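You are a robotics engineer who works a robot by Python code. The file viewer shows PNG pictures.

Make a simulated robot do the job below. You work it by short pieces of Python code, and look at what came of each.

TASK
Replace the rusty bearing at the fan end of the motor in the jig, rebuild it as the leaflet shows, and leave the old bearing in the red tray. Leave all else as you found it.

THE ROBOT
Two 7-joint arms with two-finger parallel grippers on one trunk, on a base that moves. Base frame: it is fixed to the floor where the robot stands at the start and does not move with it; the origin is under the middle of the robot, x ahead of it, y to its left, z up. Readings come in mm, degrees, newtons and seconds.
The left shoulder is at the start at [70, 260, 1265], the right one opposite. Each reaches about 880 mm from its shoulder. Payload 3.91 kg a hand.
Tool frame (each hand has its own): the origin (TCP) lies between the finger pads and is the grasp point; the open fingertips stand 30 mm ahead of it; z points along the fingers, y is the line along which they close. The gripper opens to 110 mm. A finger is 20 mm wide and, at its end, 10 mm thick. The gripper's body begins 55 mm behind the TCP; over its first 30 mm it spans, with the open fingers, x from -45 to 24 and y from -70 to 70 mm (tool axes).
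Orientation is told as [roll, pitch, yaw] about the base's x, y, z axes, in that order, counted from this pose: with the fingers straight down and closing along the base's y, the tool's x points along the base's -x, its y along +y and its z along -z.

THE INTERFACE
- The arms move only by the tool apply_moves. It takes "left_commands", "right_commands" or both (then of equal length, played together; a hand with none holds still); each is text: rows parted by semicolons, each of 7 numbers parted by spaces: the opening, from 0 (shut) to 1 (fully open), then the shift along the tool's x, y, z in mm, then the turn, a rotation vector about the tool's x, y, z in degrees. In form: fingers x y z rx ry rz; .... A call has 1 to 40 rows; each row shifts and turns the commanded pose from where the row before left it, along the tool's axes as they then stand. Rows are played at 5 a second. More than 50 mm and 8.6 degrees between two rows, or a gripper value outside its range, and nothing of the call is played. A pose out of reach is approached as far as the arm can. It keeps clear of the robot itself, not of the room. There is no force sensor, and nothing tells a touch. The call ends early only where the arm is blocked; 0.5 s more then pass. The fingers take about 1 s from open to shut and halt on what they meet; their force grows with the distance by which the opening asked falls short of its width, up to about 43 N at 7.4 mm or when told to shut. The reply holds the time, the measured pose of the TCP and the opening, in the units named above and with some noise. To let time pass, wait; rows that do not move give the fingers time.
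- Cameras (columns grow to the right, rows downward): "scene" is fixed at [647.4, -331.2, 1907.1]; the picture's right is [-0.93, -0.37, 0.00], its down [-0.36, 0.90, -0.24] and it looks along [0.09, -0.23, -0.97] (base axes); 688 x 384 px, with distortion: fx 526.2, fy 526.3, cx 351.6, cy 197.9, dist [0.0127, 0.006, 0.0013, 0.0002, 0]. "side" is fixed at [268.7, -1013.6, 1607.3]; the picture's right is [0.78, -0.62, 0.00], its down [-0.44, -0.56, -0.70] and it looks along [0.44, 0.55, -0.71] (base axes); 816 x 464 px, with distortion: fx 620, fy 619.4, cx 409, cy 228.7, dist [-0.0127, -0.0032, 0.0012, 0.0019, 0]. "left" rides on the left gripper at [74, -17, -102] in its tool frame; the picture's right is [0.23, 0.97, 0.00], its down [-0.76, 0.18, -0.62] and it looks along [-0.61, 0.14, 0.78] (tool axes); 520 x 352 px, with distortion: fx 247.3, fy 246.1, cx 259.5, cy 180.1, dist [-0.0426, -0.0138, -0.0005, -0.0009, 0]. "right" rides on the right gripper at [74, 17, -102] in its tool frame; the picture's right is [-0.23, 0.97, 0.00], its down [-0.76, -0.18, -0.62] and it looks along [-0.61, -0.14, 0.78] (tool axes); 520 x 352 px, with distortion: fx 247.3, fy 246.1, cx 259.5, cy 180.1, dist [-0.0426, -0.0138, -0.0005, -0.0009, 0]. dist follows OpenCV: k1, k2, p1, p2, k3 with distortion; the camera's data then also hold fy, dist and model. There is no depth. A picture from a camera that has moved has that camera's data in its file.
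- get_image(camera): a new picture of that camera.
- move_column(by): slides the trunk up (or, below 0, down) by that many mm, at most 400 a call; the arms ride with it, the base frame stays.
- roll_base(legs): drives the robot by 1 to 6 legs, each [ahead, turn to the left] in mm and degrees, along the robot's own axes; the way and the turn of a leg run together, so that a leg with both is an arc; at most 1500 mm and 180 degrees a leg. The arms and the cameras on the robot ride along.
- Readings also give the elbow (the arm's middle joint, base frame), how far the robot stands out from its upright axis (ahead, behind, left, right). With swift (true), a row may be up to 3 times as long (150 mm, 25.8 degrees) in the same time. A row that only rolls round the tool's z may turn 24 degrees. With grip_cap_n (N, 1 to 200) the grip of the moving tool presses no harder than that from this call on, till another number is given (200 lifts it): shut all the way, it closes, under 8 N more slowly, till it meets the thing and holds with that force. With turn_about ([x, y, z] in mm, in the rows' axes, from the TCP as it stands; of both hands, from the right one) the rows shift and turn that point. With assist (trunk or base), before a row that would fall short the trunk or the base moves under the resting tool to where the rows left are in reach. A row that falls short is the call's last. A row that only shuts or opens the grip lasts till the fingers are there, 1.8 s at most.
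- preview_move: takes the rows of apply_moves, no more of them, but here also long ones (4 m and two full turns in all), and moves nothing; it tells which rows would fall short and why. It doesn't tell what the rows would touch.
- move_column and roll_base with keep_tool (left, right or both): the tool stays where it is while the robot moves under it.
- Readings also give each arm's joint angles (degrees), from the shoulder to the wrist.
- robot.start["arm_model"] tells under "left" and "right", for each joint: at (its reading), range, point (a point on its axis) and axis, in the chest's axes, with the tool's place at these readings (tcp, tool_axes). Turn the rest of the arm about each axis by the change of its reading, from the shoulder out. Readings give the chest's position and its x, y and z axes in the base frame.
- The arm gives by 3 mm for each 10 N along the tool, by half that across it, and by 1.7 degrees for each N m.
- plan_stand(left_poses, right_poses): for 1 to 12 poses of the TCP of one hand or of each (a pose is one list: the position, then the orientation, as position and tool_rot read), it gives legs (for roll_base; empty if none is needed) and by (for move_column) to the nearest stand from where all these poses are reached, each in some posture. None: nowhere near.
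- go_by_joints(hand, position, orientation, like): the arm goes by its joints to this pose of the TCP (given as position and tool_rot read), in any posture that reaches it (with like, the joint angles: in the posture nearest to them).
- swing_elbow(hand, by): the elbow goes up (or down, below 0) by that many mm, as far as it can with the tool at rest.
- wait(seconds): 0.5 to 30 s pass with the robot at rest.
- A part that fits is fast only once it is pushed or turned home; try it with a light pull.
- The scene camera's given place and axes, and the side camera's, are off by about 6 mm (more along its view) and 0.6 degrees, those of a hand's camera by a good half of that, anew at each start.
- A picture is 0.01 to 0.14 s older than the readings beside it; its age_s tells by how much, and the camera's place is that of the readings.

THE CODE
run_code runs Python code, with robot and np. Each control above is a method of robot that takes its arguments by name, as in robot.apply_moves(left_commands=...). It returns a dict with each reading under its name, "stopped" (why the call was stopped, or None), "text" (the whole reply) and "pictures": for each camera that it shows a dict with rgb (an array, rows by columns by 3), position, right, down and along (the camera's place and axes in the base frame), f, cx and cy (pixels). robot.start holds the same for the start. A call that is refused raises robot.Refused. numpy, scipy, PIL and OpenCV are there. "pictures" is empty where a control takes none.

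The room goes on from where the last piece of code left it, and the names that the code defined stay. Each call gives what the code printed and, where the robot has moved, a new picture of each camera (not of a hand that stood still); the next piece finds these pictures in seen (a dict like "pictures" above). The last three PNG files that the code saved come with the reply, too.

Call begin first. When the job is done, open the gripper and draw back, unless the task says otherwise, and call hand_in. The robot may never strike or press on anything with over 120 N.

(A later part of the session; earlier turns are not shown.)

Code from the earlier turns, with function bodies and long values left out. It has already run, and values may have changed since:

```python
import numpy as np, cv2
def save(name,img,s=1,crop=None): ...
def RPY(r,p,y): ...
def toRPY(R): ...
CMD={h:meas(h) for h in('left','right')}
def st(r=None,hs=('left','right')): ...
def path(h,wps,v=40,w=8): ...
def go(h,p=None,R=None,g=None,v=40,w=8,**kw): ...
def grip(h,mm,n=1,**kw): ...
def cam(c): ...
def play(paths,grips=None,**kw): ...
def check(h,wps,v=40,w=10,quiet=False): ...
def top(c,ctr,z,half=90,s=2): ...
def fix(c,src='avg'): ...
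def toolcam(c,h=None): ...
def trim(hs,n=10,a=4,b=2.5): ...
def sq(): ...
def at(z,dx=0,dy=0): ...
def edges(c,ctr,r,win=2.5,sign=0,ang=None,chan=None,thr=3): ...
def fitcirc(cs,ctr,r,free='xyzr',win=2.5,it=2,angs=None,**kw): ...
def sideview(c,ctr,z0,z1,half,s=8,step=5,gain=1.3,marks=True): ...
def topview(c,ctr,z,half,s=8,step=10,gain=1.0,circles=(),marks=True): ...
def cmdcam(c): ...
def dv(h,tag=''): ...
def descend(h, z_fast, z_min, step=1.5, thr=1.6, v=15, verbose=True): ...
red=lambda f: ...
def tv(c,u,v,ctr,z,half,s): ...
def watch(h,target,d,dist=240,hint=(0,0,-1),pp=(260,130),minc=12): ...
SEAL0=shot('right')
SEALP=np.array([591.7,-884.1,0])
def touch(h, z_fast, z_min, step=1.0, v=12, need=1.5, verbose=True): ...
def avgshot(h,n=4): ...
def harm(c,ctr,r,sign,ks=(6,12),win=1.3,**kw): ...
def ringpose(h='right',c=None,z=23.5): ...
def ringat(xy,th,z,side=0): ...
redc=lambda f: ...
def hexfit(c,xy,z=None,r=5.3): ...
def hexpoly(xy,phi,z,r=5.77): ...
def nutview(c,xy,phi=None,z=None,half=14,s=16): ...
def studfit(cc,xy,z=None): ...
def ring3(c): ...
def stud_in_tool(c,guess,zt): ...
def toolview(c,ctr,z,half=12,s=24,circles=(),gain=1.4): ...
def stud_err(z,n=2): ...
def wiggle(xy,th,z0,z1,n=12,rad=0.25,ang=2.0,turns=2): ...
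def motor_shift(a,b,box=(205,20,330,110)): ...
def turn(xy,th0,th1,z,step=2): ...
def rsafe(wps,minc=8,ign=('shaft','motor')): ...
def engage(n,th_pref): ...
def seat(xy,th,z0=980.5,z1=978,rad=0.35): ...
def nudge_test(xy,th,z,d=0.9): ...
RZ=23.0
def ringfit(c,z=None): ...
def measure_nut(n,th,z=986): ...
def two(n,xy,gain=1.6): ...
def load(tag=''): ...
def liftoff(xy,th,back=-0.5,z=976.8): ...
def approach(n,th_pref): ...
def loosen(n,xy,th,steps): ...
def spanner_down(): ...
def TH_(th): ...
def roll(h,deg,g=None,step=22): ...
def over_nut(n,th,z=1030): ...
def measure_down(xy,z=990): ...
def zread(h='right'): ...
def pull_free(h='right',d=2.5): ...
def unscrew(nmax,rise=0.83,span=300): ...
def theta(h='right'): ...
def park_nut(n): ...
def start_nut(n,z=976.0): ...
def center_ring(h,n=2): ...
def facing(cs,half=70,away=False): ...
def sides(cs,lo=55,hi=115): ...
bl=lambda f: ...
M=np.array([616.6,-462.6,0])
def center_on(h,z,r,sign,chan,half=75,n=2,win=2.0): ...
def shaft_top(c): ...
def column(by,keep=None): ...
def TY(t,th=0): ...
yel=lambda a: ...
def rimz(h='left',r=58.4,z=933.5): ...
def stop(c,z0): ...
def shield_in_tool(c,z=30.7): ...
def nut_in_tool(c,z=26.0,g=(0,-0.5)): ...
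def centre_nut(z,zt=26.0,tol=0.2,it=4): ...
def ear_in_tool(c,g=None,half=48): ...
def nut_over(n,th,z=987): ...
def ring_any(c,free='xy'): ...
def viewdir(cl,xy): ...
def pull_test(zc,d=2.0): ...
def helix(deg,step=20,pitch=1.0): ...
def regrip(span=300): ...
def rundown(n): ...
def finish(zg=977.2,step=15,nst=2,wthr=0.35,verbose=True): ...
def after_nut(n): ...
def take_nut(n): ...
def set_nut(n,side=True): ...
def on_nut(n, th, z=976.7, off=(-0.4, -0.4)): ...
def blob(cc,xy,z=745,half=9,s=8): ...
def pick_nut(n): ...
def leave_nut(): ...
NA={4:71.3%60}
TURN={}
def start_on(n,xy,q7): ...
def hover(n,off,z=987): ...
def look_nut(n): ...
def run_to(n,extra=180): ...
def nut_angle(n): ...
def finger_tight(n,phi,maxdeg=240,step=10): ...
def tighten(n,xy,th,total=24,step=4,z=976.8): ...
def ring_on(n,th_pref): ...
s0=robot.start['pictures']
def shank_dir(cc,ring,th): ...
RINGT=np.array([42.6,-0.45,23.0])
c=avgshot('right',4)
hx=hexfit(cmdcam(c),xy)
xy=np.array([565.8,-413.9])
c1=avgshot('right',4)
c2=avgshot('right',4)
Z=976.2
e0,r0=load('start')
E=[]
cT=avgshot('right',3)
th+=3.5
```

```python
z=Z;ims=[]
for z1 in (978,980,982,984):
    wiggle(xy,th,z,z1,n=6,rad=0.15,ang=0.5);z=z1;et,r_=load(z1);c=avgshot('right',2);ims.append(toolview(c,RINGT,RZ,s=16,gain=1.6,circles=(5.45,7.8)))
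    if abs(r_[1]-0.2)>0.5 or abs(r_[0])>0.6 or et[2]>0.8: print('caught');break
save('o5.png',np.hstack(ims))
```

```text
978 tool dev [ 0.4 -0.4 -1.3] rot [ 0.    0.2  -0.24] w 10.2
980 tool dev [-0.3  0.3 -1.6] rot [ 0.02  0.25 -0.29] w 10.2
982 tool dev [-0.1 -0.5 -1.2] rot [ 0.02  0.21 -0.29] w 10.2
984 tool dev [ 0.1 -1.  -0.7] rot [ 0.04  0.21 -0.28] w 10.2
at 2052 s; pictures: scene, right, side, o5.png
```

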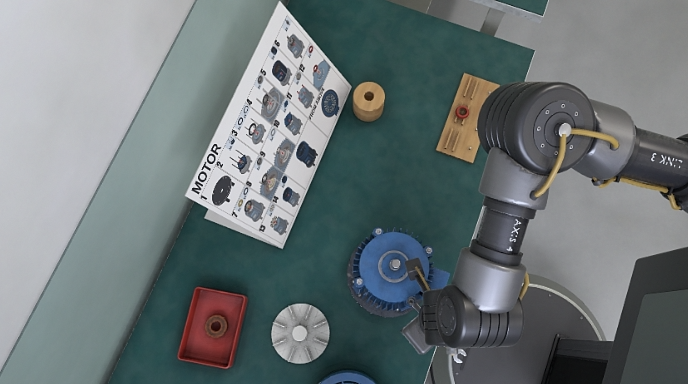

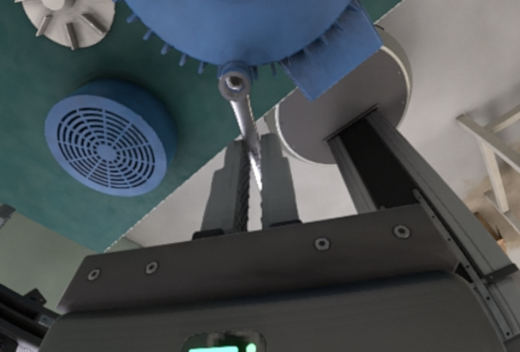

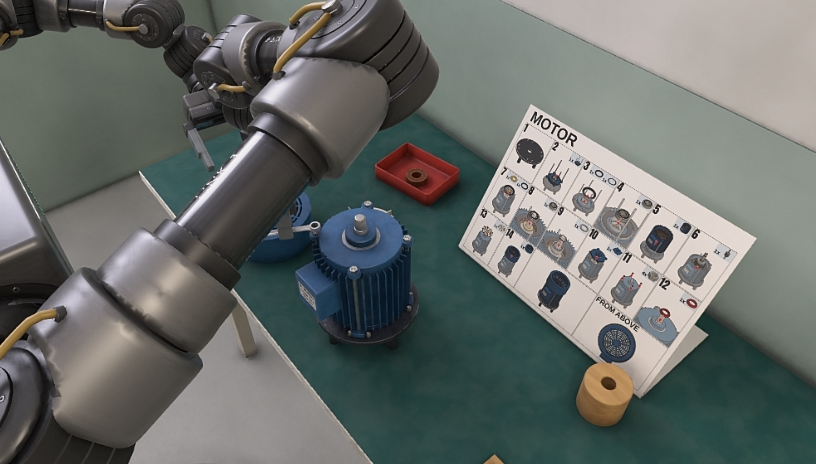

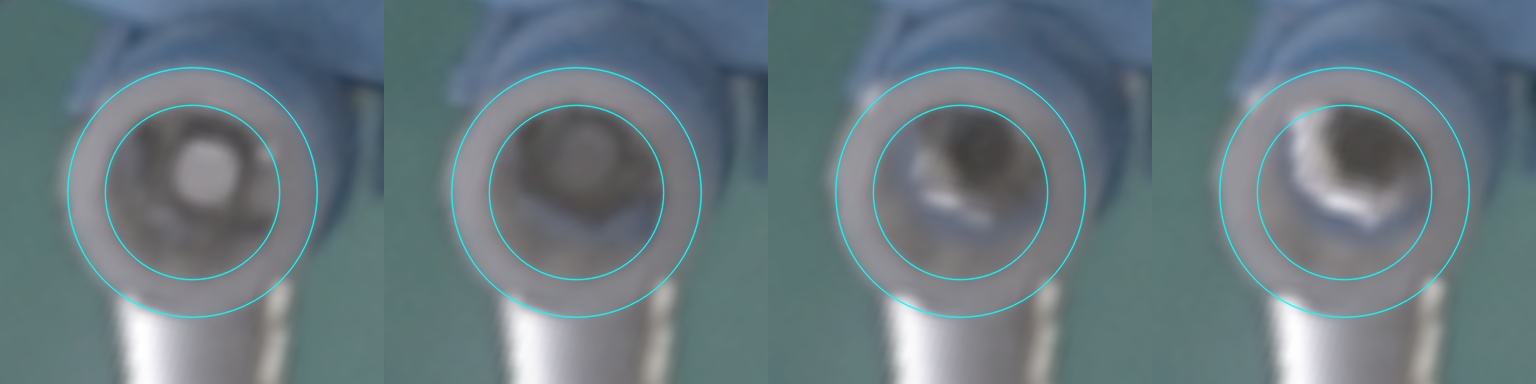

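```python
go('right',*ringat(xy,th,988),v=4);go('right',*ringat(xy,th,988,side=-17),v=8);c=avgshot('right',3);hx=hexfit(cmdcam(c),xy);print(hx,ringfit(c))
d=(NA[3]-hx[1])%60;TURN[3]+=d;NA[3]=hx[1];print(d)
c=spanner_down()
s1=cam('side');s2=cam('scene');st()
go('right',[590,-720,900],None,v=25);s2=cam('scene')
save('o6.png',np.hstack([top(s0['scene'],[585,-626],745,80,5),top(s2,[585,-626],745,80,5)]))
```

```text
(array([ 566.4 , -414.64]), np.float64(35.8), np.float64(5.3), np.float64(0.278)) [42.57 -0.71 23.  ]
33.6
touch [(774.0, 774.8), (773.0, 772.9), (772.0, 772.9), (771.0, 771.9), (770.0, 771.8), (769.0, 771.0), (768.0, 770.7), (767.0, 770.7)] False
left [563.9, -181.9, 979.7] [-6.7, -61.9, -87.3] w 110.1 err [ 0.9 -0.9  0.9] [ 0.1 -0.  -0.1] q [73.7, 67.8, -86.9, 110.0, -38.6, 38.4, 51.8]
right [606.8, -647.4, 869.4] [0.0, -0.1, 173.4] w 22.0 err [ 0.5  2.1 -0.6] [0.  0.1 0. ] q [98.2, 26.5, -120.9, 107.6, -61.8, -0.8, -4.5]
at 2069 s; pictures: scene, right, side, o6.png
```

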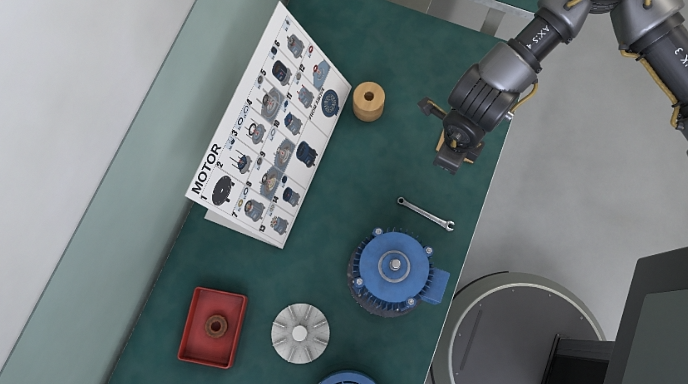

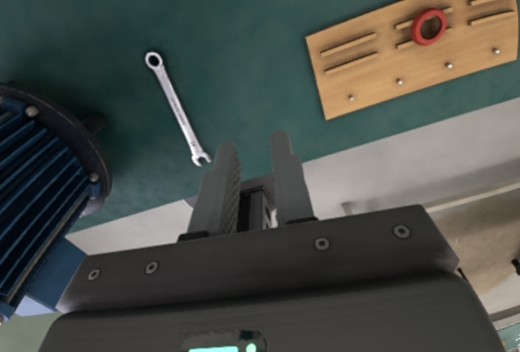

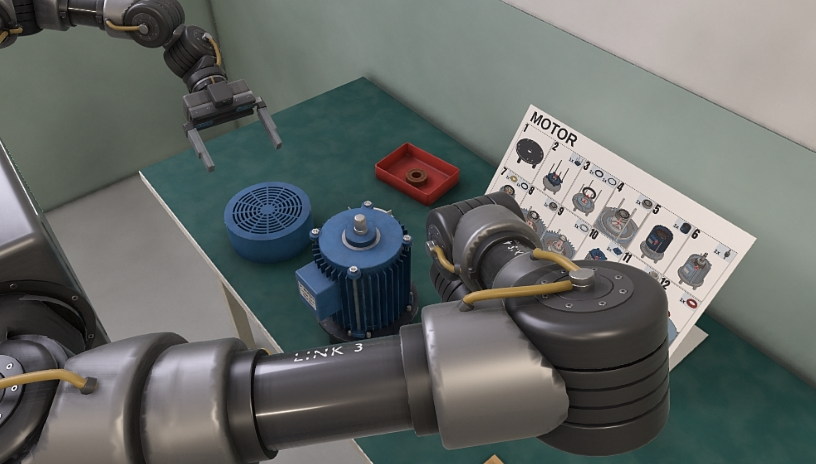

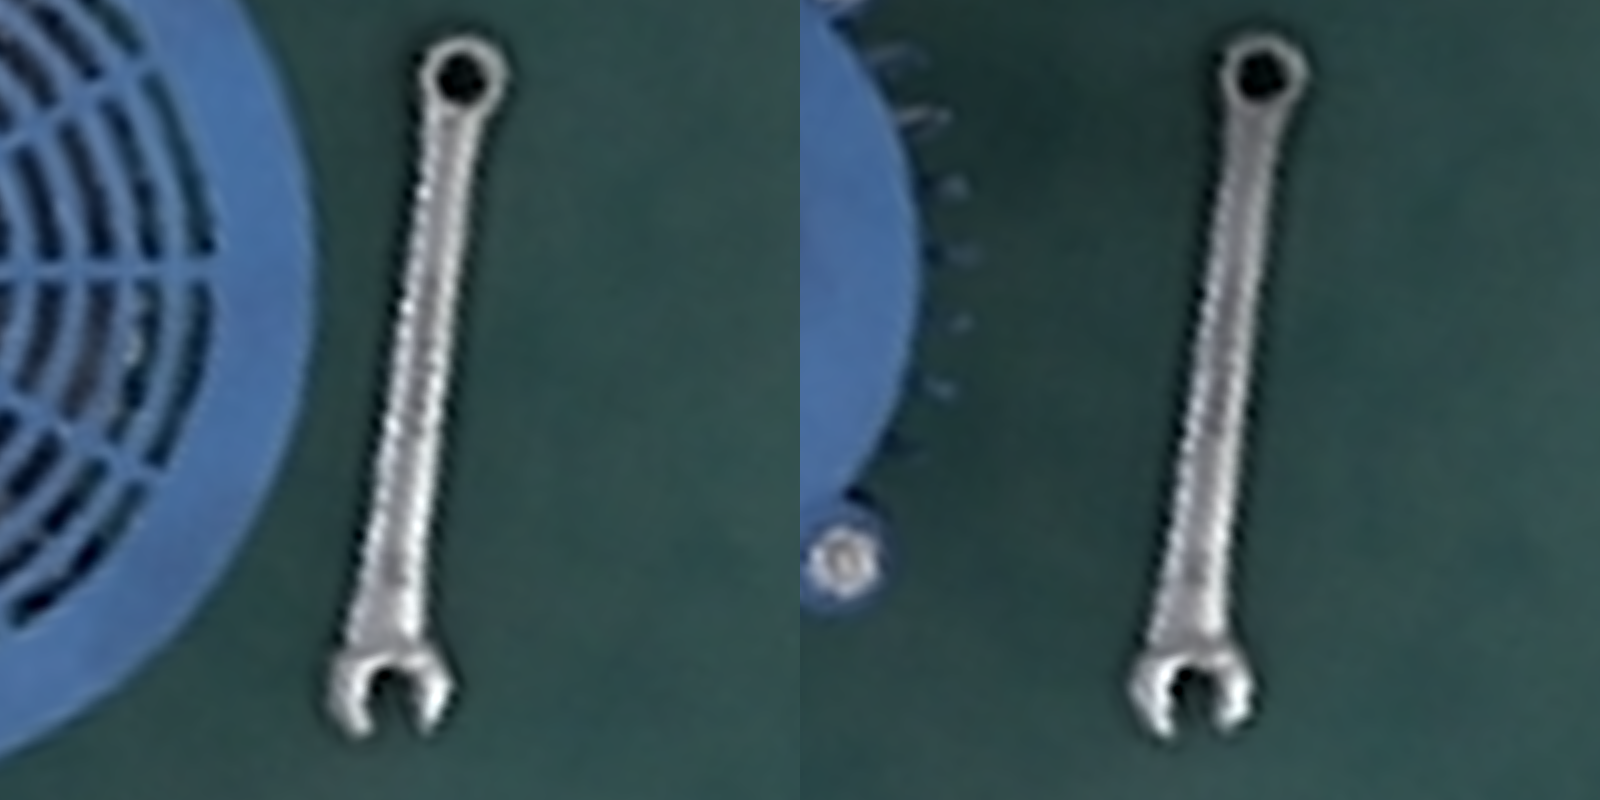

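```python
print(SEAL0['cmd'][0],toRPY(SEAL0['cmd'][1]),SEAL0['w'])
wps=[(np.r_[SEALP[:2],880],RPY(0,0,90))];rsafe(wps,ign=());play({'right':path('right',wps,v=30)},{'right':42/110});trim('right',n=10)
wps=[(np.r_[SEALP[:2]+[1.3,0],800],None)];check('right',wps);play({'right':path('right',wps,v=12)})
c=avgshot('right',3);cc=cmdcam(c)
rd=lambda a:a[...,0]-1.6*a[...,1]
print(fitcirc(cc,np.r_[SEALP[:2]+[1.3,0],758.5],10,'xyr',sign=1,chan=rd,win=2.5))
print('ref',fitcirc(toolcam(SEAL0),[0,0,24.8],10,'xyr',sign=1,chan=rd,win=2.5,angs=[np.r_[-70:71:4]]))
save('p1.png',np.hstack([topview(cc,SEALP,758.5,25,12,circles=(15,10)),toolview(SEAL0,[0,0],24.8,25,12,(15,10))]))
```

```text
[ 617.3        -463.05        987.26167572] [ 0.  0. 90.] 29.4
trim right [0.27 0.72 1.   0.06 0.05 0.03] sd [0.54 0.54 0.64 0.13 0.14 0.12]
right end [ 593. -884.  800.] [ 0.  0. 90.] ikerr 0.0 margin 16 q [  80.   57. -106.   94.  -66.   -7.   36.] {'motor': 289, 'tbox': 334, 'block': 119, 'tray': 556, 'cowl': 587, 'fan': 515, 'shaft': 343, 'board': 10, 'table': 29, 'leaf': 211}
(array([ 593.24, -885.22,  758.5 ,    8.8 ]), 0.25, 59)
ref (array([ 1.4 , -1.36, 24.8 ,  8.83]), 0.17, 35)
at 2083 s; pictures: scene, right, side, p1.png
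```

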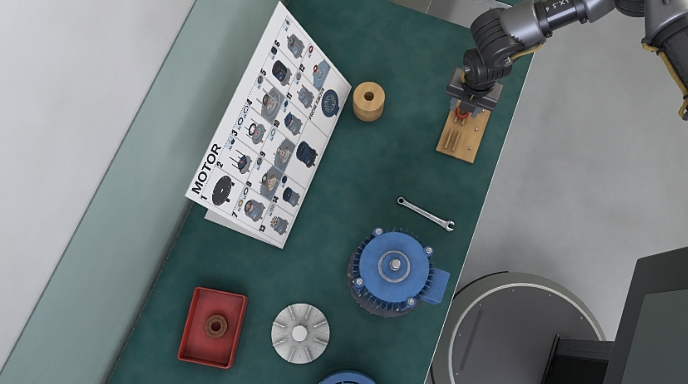

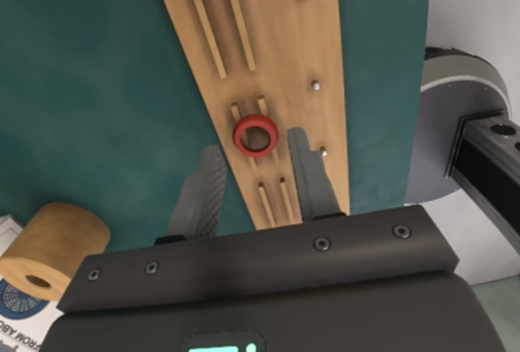

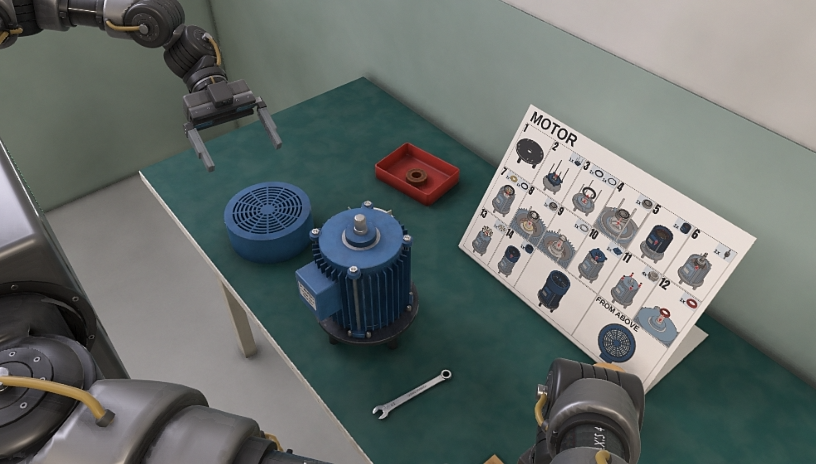

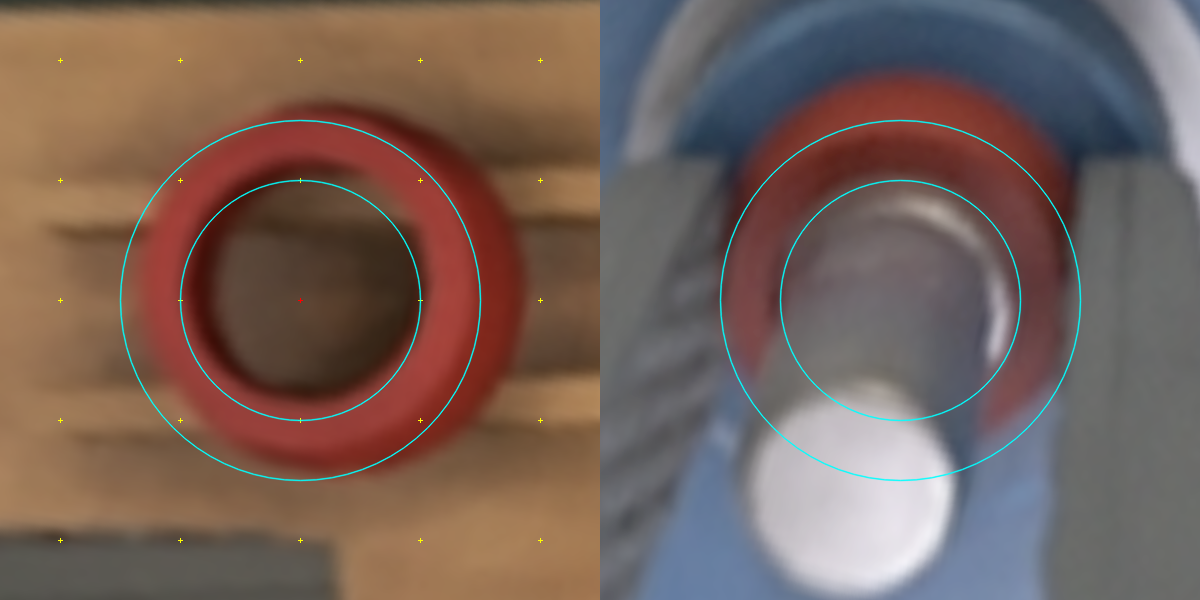

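```python
redg=lambda a:a[...,0]
go('right',[593.2,-884.4,789],None,v=4)
c=avgshot('right',3);cc=cmdcam(c);f=fitcirc(cc,[593.2,-884.4,758.5],10.2,'xy',sign=1,chan=redg,win=1.5);print(f)
xy=f[0][:2];assert np.linalg.norm(xy-[593.2,-884.4])<1.3
go('right',np.r_[xy,783.3],None,v=3);grip('right',0,1);dv('right')
go('right',np.r_[xy,802],None,v=5)
SEALN=avgshot('right',4)
print(fitcirc(toolcam(SEALN),[0,0,24.8],10.2,'xyr',sign=1,chan=redg,win=1.5))
save('p2.png',np.hstack([toolview(k,[0,0],24.8,25,12,(15,10)) for k in (SEALN,SEAL0)]))
```

```text
(array([ 593.54, -884.68,  758.5 ,   10.2 ]), 0.08, 60)
 cmd [ 593.5 -884.7  783.3] dev [ 0.4  0.5 -0.5] [-0. -0. -0.] w 28.5
(array([-0.46,  0.88, 24.8 ,  9.74]), 0.2, 50)
at 2087 s; pictures: scene, right, side, p2.png
```

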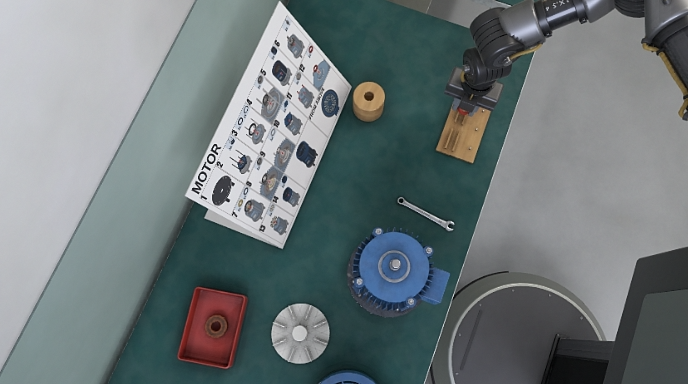

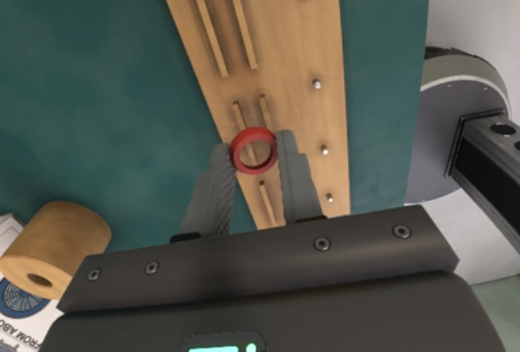

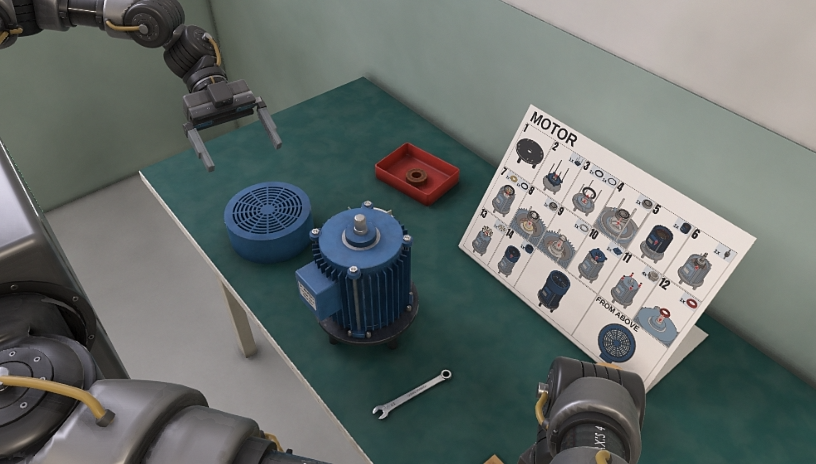

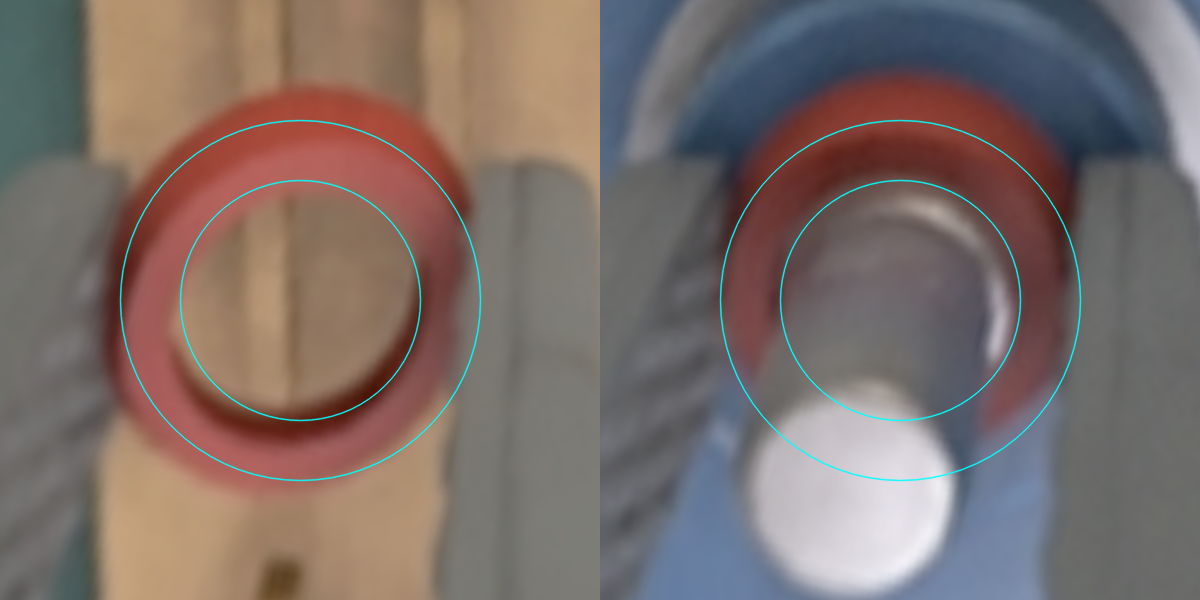

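```python
go('right',np.r_[xy,787],None,v=5);go('right',np.r_[xy,783.5],None,v=2);dv('right');a=avgshot('right',3)
grip('right',0,3,grip_cap_n=4)
play({'right':[CMD['right']]*6},{'right':[30/110,31/110,33/110,35/110,38/110,40/110]})
b=avgshot('right',3);cc=cmdcam(b);print(fitcirc(cc,np.r_[xy,758.5],10.2,'xy',sign=1,chan=redg,win=2))
save('p3.png',np.hstack([toolview(k,[0,0],24.8,25,12,(15,10)) for k in (a,b)]))
```

```text
cmd [ 593.5 -884.7  783.5] dev [-0.7  0.4 -0.2] [0. 0. 0.] w 28.5
(array([ 594.3 , -885.34,  758.5 ,   10.2 ]), 0.1, 60)
at 2093 s; pictures: scene, right, side, p3.png
```

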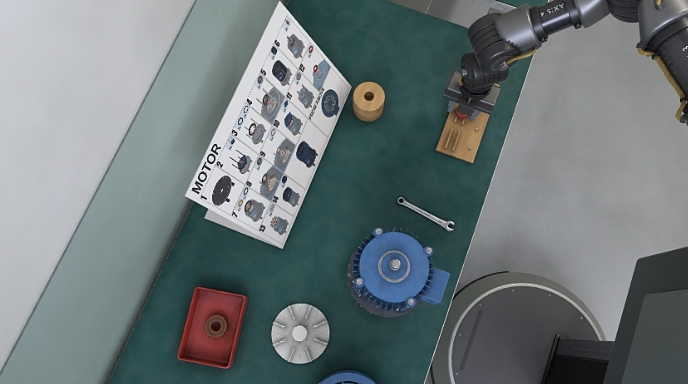

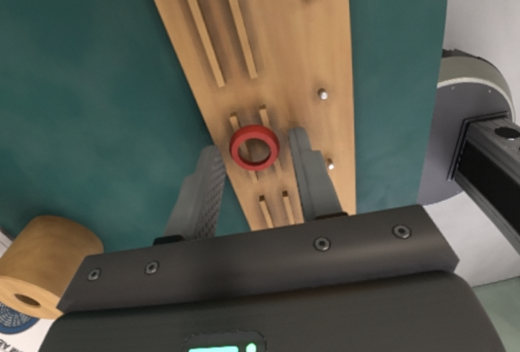

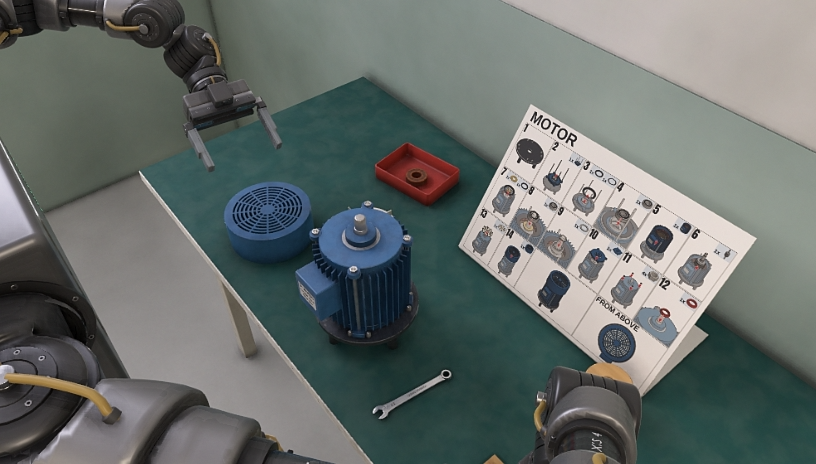

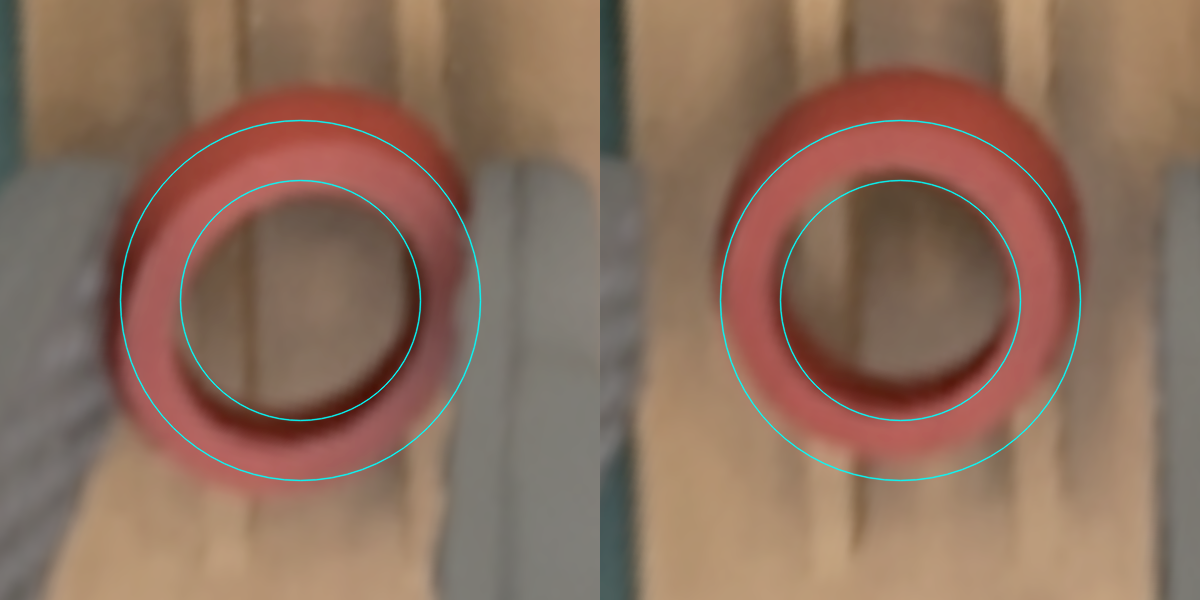

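```python
xy=np.array([594.1,-885.1])
go('right',np.r_[xy,781.6],None,v=2)
c=avgshot('right',3);print(fitcirc(toolcam(c),[0,-0.4,23.1],10.2,'xy',sign=1,chan=redg,win=2))
grip('right',33.5,2,grip_cap_n=6);grip('right',0,1,grip_cap_n=6);dv('right');a=avgshot('right',3)
grip('right',0,2,grip_cap_n=12);dv('right')
go('right',np.r_[xy,800],None,v=5);SEALN=avgshot('right',4);dv('right')
print(fitcirc(toolcam(SEALN),[0,-0.4,23.1],10.2,'xyr',sign=1,chan=redg,win=1.5))
save('p4.png',np.hstack([toolview(k,[0,0],23.1,25,12,(14,10)) for k in (c,a,SEALN)]))
```

```text
(array([ 0.98, -0.33, 23.1 , 10.2 ]), 0.1, 60)
 cmd [ 594.1 -885.1  781.6] dev [ 0.6 -0.  -0.8] [-0.   0.2 -0.1] w 30.1
 cmd [ 594.1 -885.1  781.6] dev [ 0.6 -0.1 -0.4] [ 0.   0.1 -0. ] w 30.0
 cmd [ 594.1 -885.1  800. ] dev [ 1.3 -0.5  0.1] [-0.   0.2 -0. ] w 30.1
(array([-2.000e-02, -8.800e-01,  2.310e+01,  1.028e+01]), 0.1, 56)
at 2099 s; pictures: scene, right, side, p4.png
```

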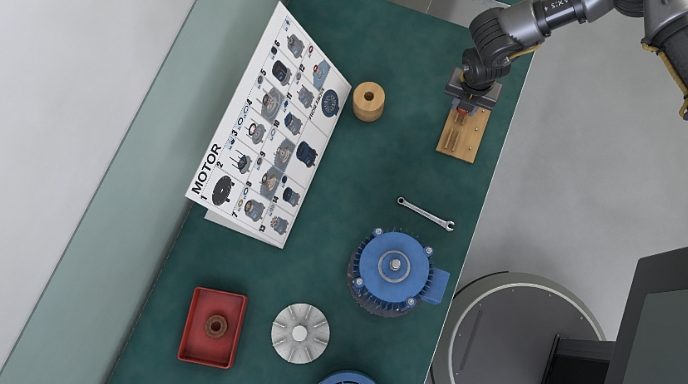

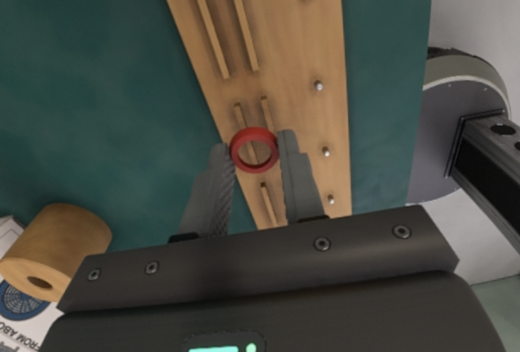

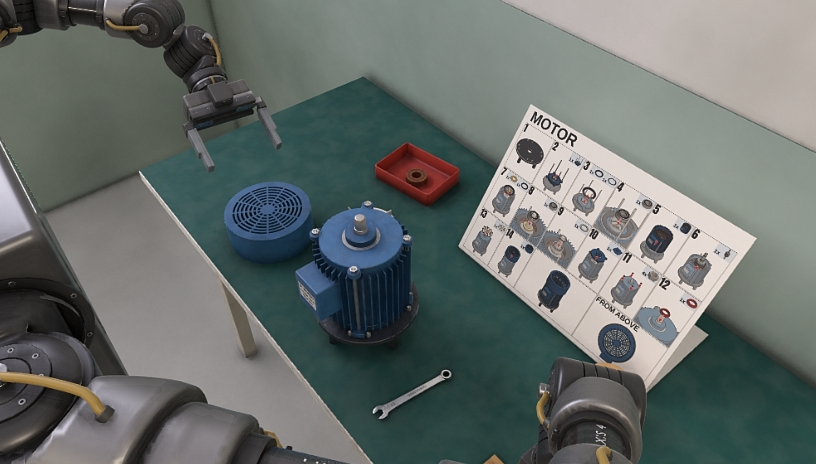

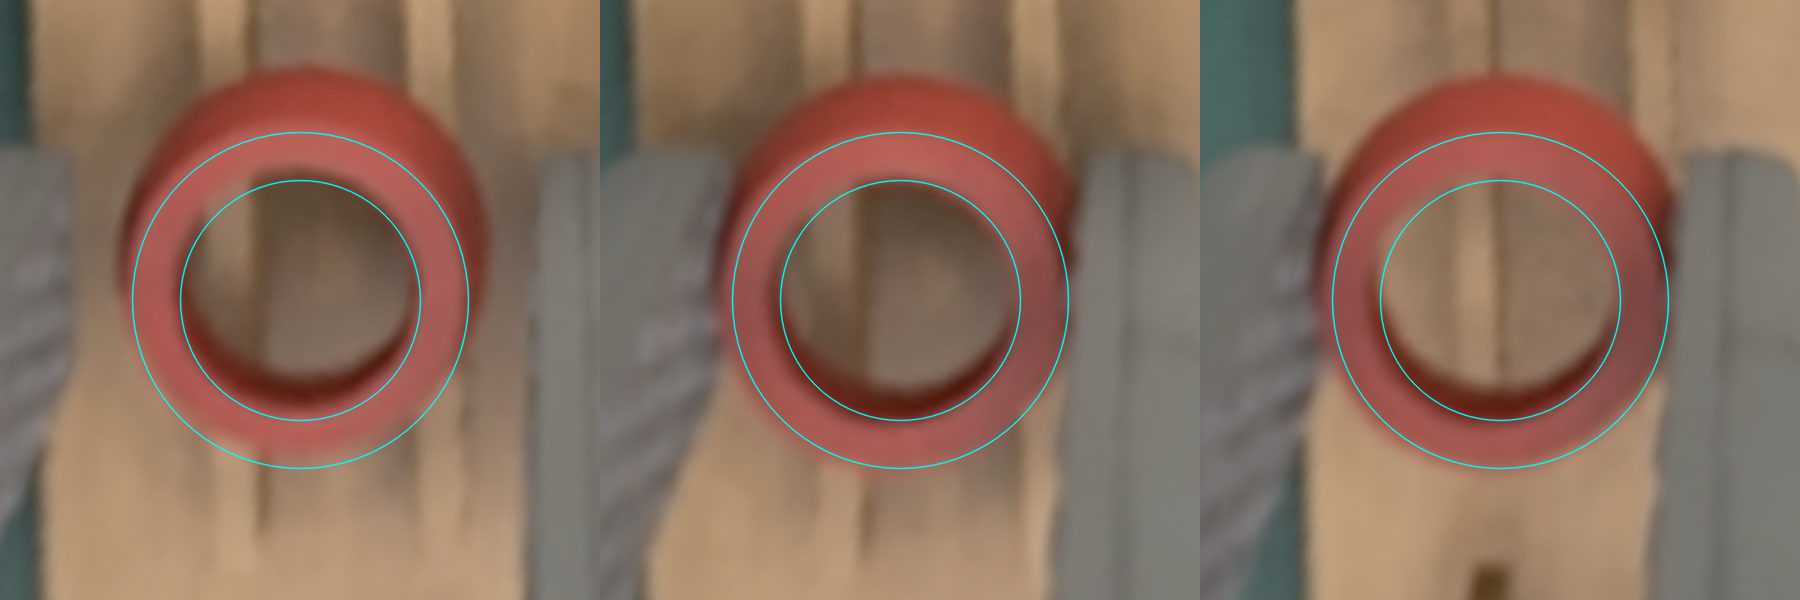

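```python
wps=[(np.r_[xy,900],None),(np.array([605,-700,1050.]),None),(np.r_[M[:2],1050],None)]
check('right',wps);rsafe(wps,ign=());play({'right':path('right',wps,v=25)})
print(watch('left',at(975),[0,-1,-0.02],245))
go('right',np.r_[M[:2],1022],None,v=8);dv('right')
c=avgshot('right',3);print(ring_any(c),ring_any(c,'xyz'));print(fitcirc(toolcam(c),[0,-0.8,23.1],10.2,'xyr',sign=1,chan=redg,win=1.5))
cl=fix(avgshot('left',6))
save('p5.png',np.hstack([toolview(c,[0,0],23.1,25,14,(14,10)),sideview(cl,M,960,1010,25,14,gain=1.4)]))
```

```text
right end [ 617. -463. 1050.] [ 0.  0. 90.] ikerr 0.0 margin 9 q [ 118.    1. -112.   96.  -65.   25.   95.] {'motor': 63, 'tbox': 112, 'block': 138, 'tray': 361, 'cowl': 295, 'fan': 295, 'shaft': 32, 'board': 43, 'table': 62, 'leaf': 239}
True
 cmd [ 616.6 -462.6 1022. ] dev [ 1.7 -0.1  0.2] [-0.   0.1 -0.1] w 30.1
(array([ 615.26, -461.51,  945.1 ,   29.  ]), 0.13, 38) (array([ 615.14, -462.05,  947.33,   29.  ]), 0.1, 38)
(array([-0.11, -0.72, 23.1 , 10.22]), 0.11, 56)
at 2108 s; pictures: scene, right, left, side, p5.png
```

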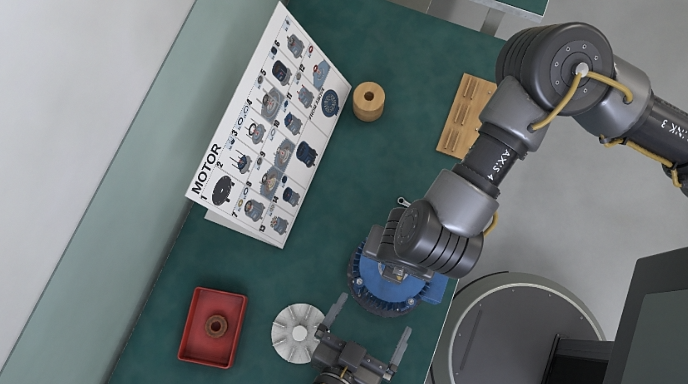

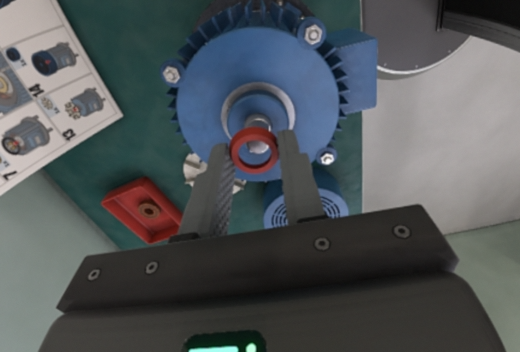

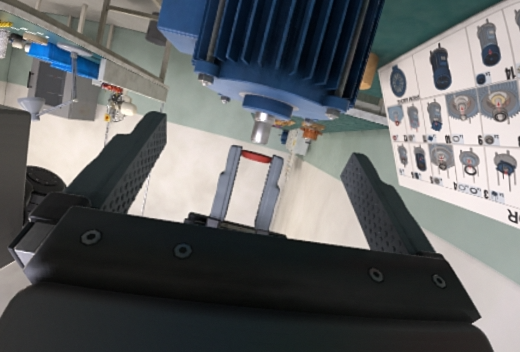

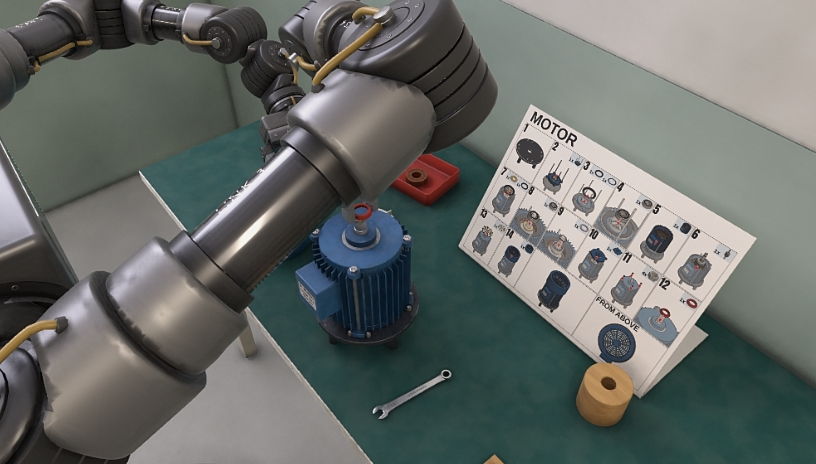

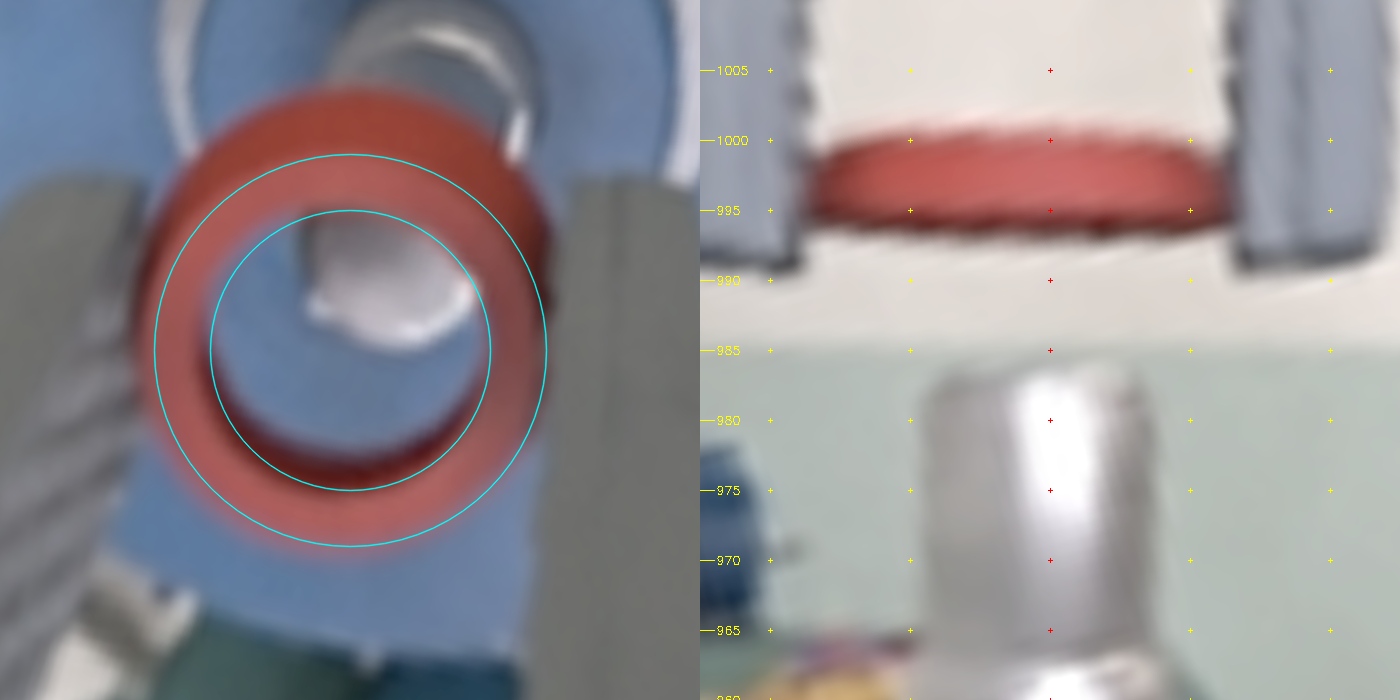

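```python
MQ=np.array([615.3,-461.6,0])
go('right',MQ+[0,0,1015],None,v=3);go('right',MQ+[0,0,1006.3],None,v=2);dv('right')
c=avgshot('right',4);t=toolcam(c)
print('seal',fitcirc(t,[0.5,-0.6,22],10.2,'xyr',sign=1,chan=rd,win=1.0,angs=[np.r_[-80:81:5]]),fitcirc(t,[0.5,-0.6,22],10.2,'xyr',sign=1,chan=redg,win=1.0))
print('shaft',fitcirc(t,[0.5,-0.6,22],7.3,'xyr',sign=-1,chan=lambda a:a[...,1],win=1.8))
cl=fix(avgshot('left',6))
save('p6.png',np.hstack([toolview(c,[0.5,-0.6],22,18,18,(14,10.2,7.3)),sideview(cl,M,955,991,18,18,gain=1.4)]))
```

```text
cmd [ 615.3 -461.6 1006.3] dev [ 0.8 -0.5  0.9] [ 0.   0.1 -0.1] w 30.1
seal (array([ 0.4 , -0.56, 22.  , 10.44]), 0.27, 33) (array([ 0.59, -0.56, 22.  , 10.13]), 0.1, 57)
shaft (array([-0.48, -0.54, 22.  ,  7.17]), 0.09, 60)
at 2111 s; pictures: scene, right, side, p6.png
```

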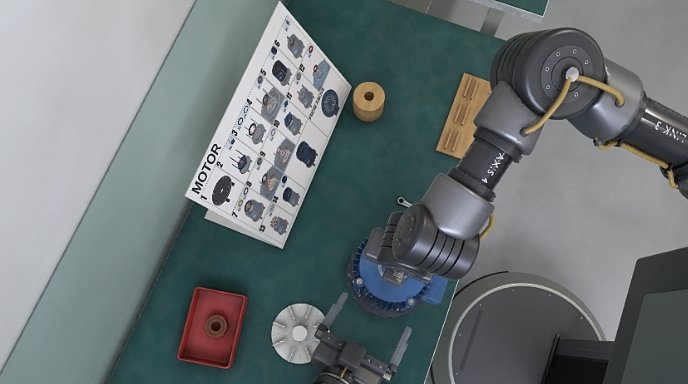

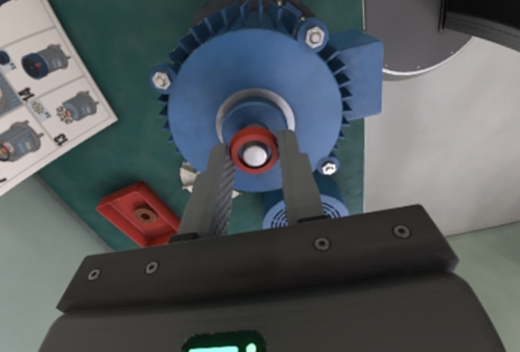

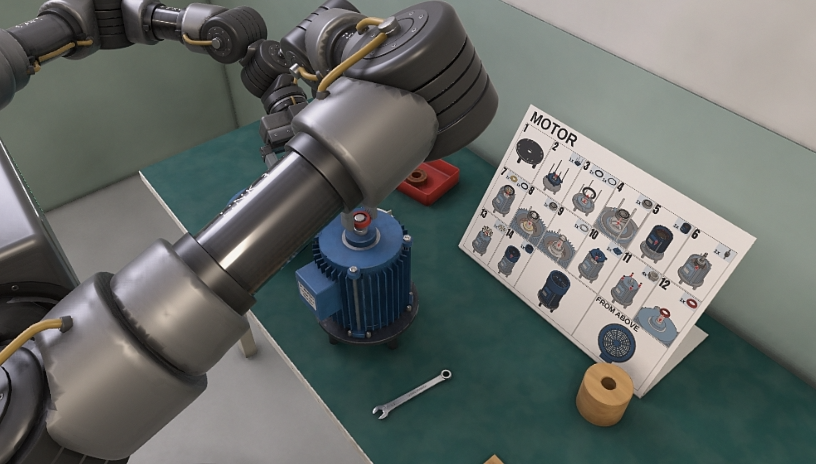

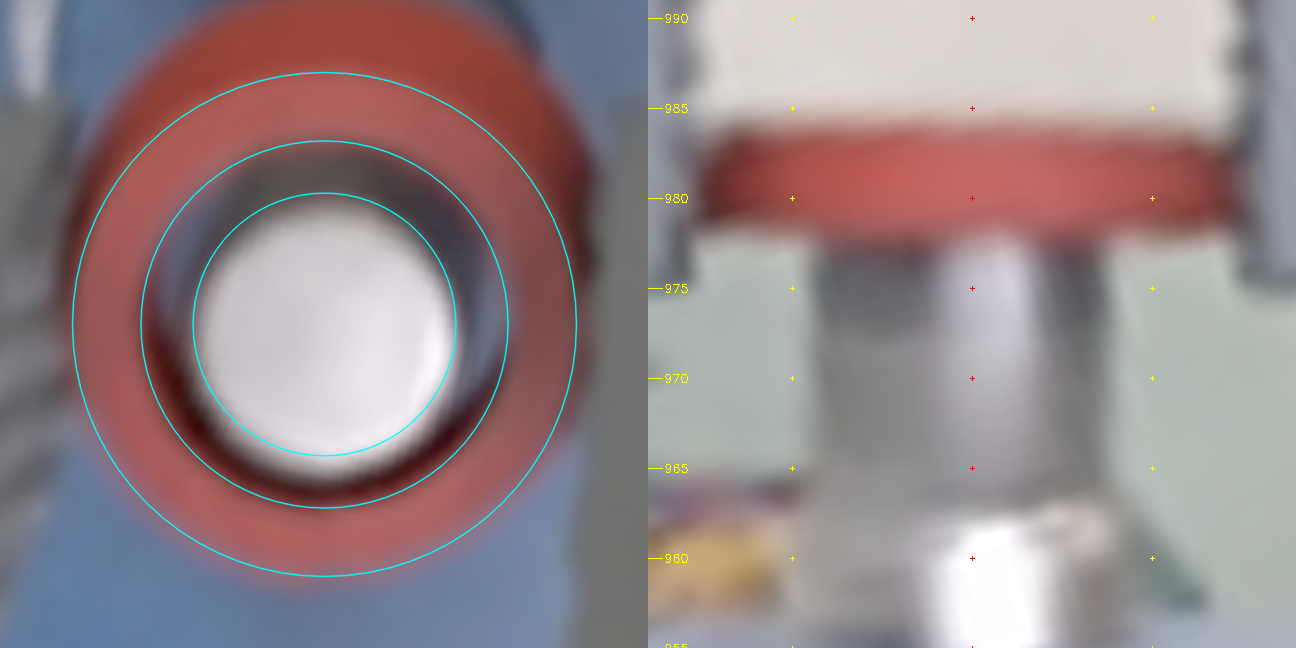

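```python
MQ=np.array([615.4,-460.8,0]);ims=[]
for z in (1000,995,993,991.5,990,988.5,987):
    go('right',MQ+[0,0,z],None,v=2);e=dv('right')
    if z in(993,990,987): ims.append(sideview(fix(avgshot('left',3)),M,948,976,22,14,gain=1.4))
    if e[2]>2.2: break
c=avgshot('right',3)
save('p7.png',np.hstack(ims));save('p8.png',toolview(c,[0.5,-0.6],22,22,14,(14,10.2)))
```

```text
cmd [ 615.4 -460.8 1000. ] dev [ 0.9 -1.  -0.2] [ 0.   0.2 -0.1] w 30.1
 cmd [ 615.4 -460.8  995. ] dev [ 0.6 -0.6 -0.5] [-0.1  0.2 -0.1] w 30.1
 cmd [ 615.4 -460.8  993. ] dev [ 0.6 -0.7 -0.6] [-0.   0.2 -0.1] w 30.1
 cmd [ 615.4 -460.8  991.5] dev [ 0.6 -0.6  0.2] [-0.   0.1 -0.1] w 30.1
 cmd [ 615.4 -460.8  990. ] dev [ 0.2 -0.4  0.3] [ 0.   0.2 -0.1] w 30.1
 cmd [ 615.4 -460.8  988.5] dev [ 0.7 -0.2  0.7] [ 0.   0.1 -0.1] w 30.1
 cmd [ 615.4 -460.8  987. ] dev [ 0.9 -0.5  0.5] [ 0.   0.2 -0.1] w 30.1
at 2118 s; pictures: scene, right, side, p7.png, p8.png
```

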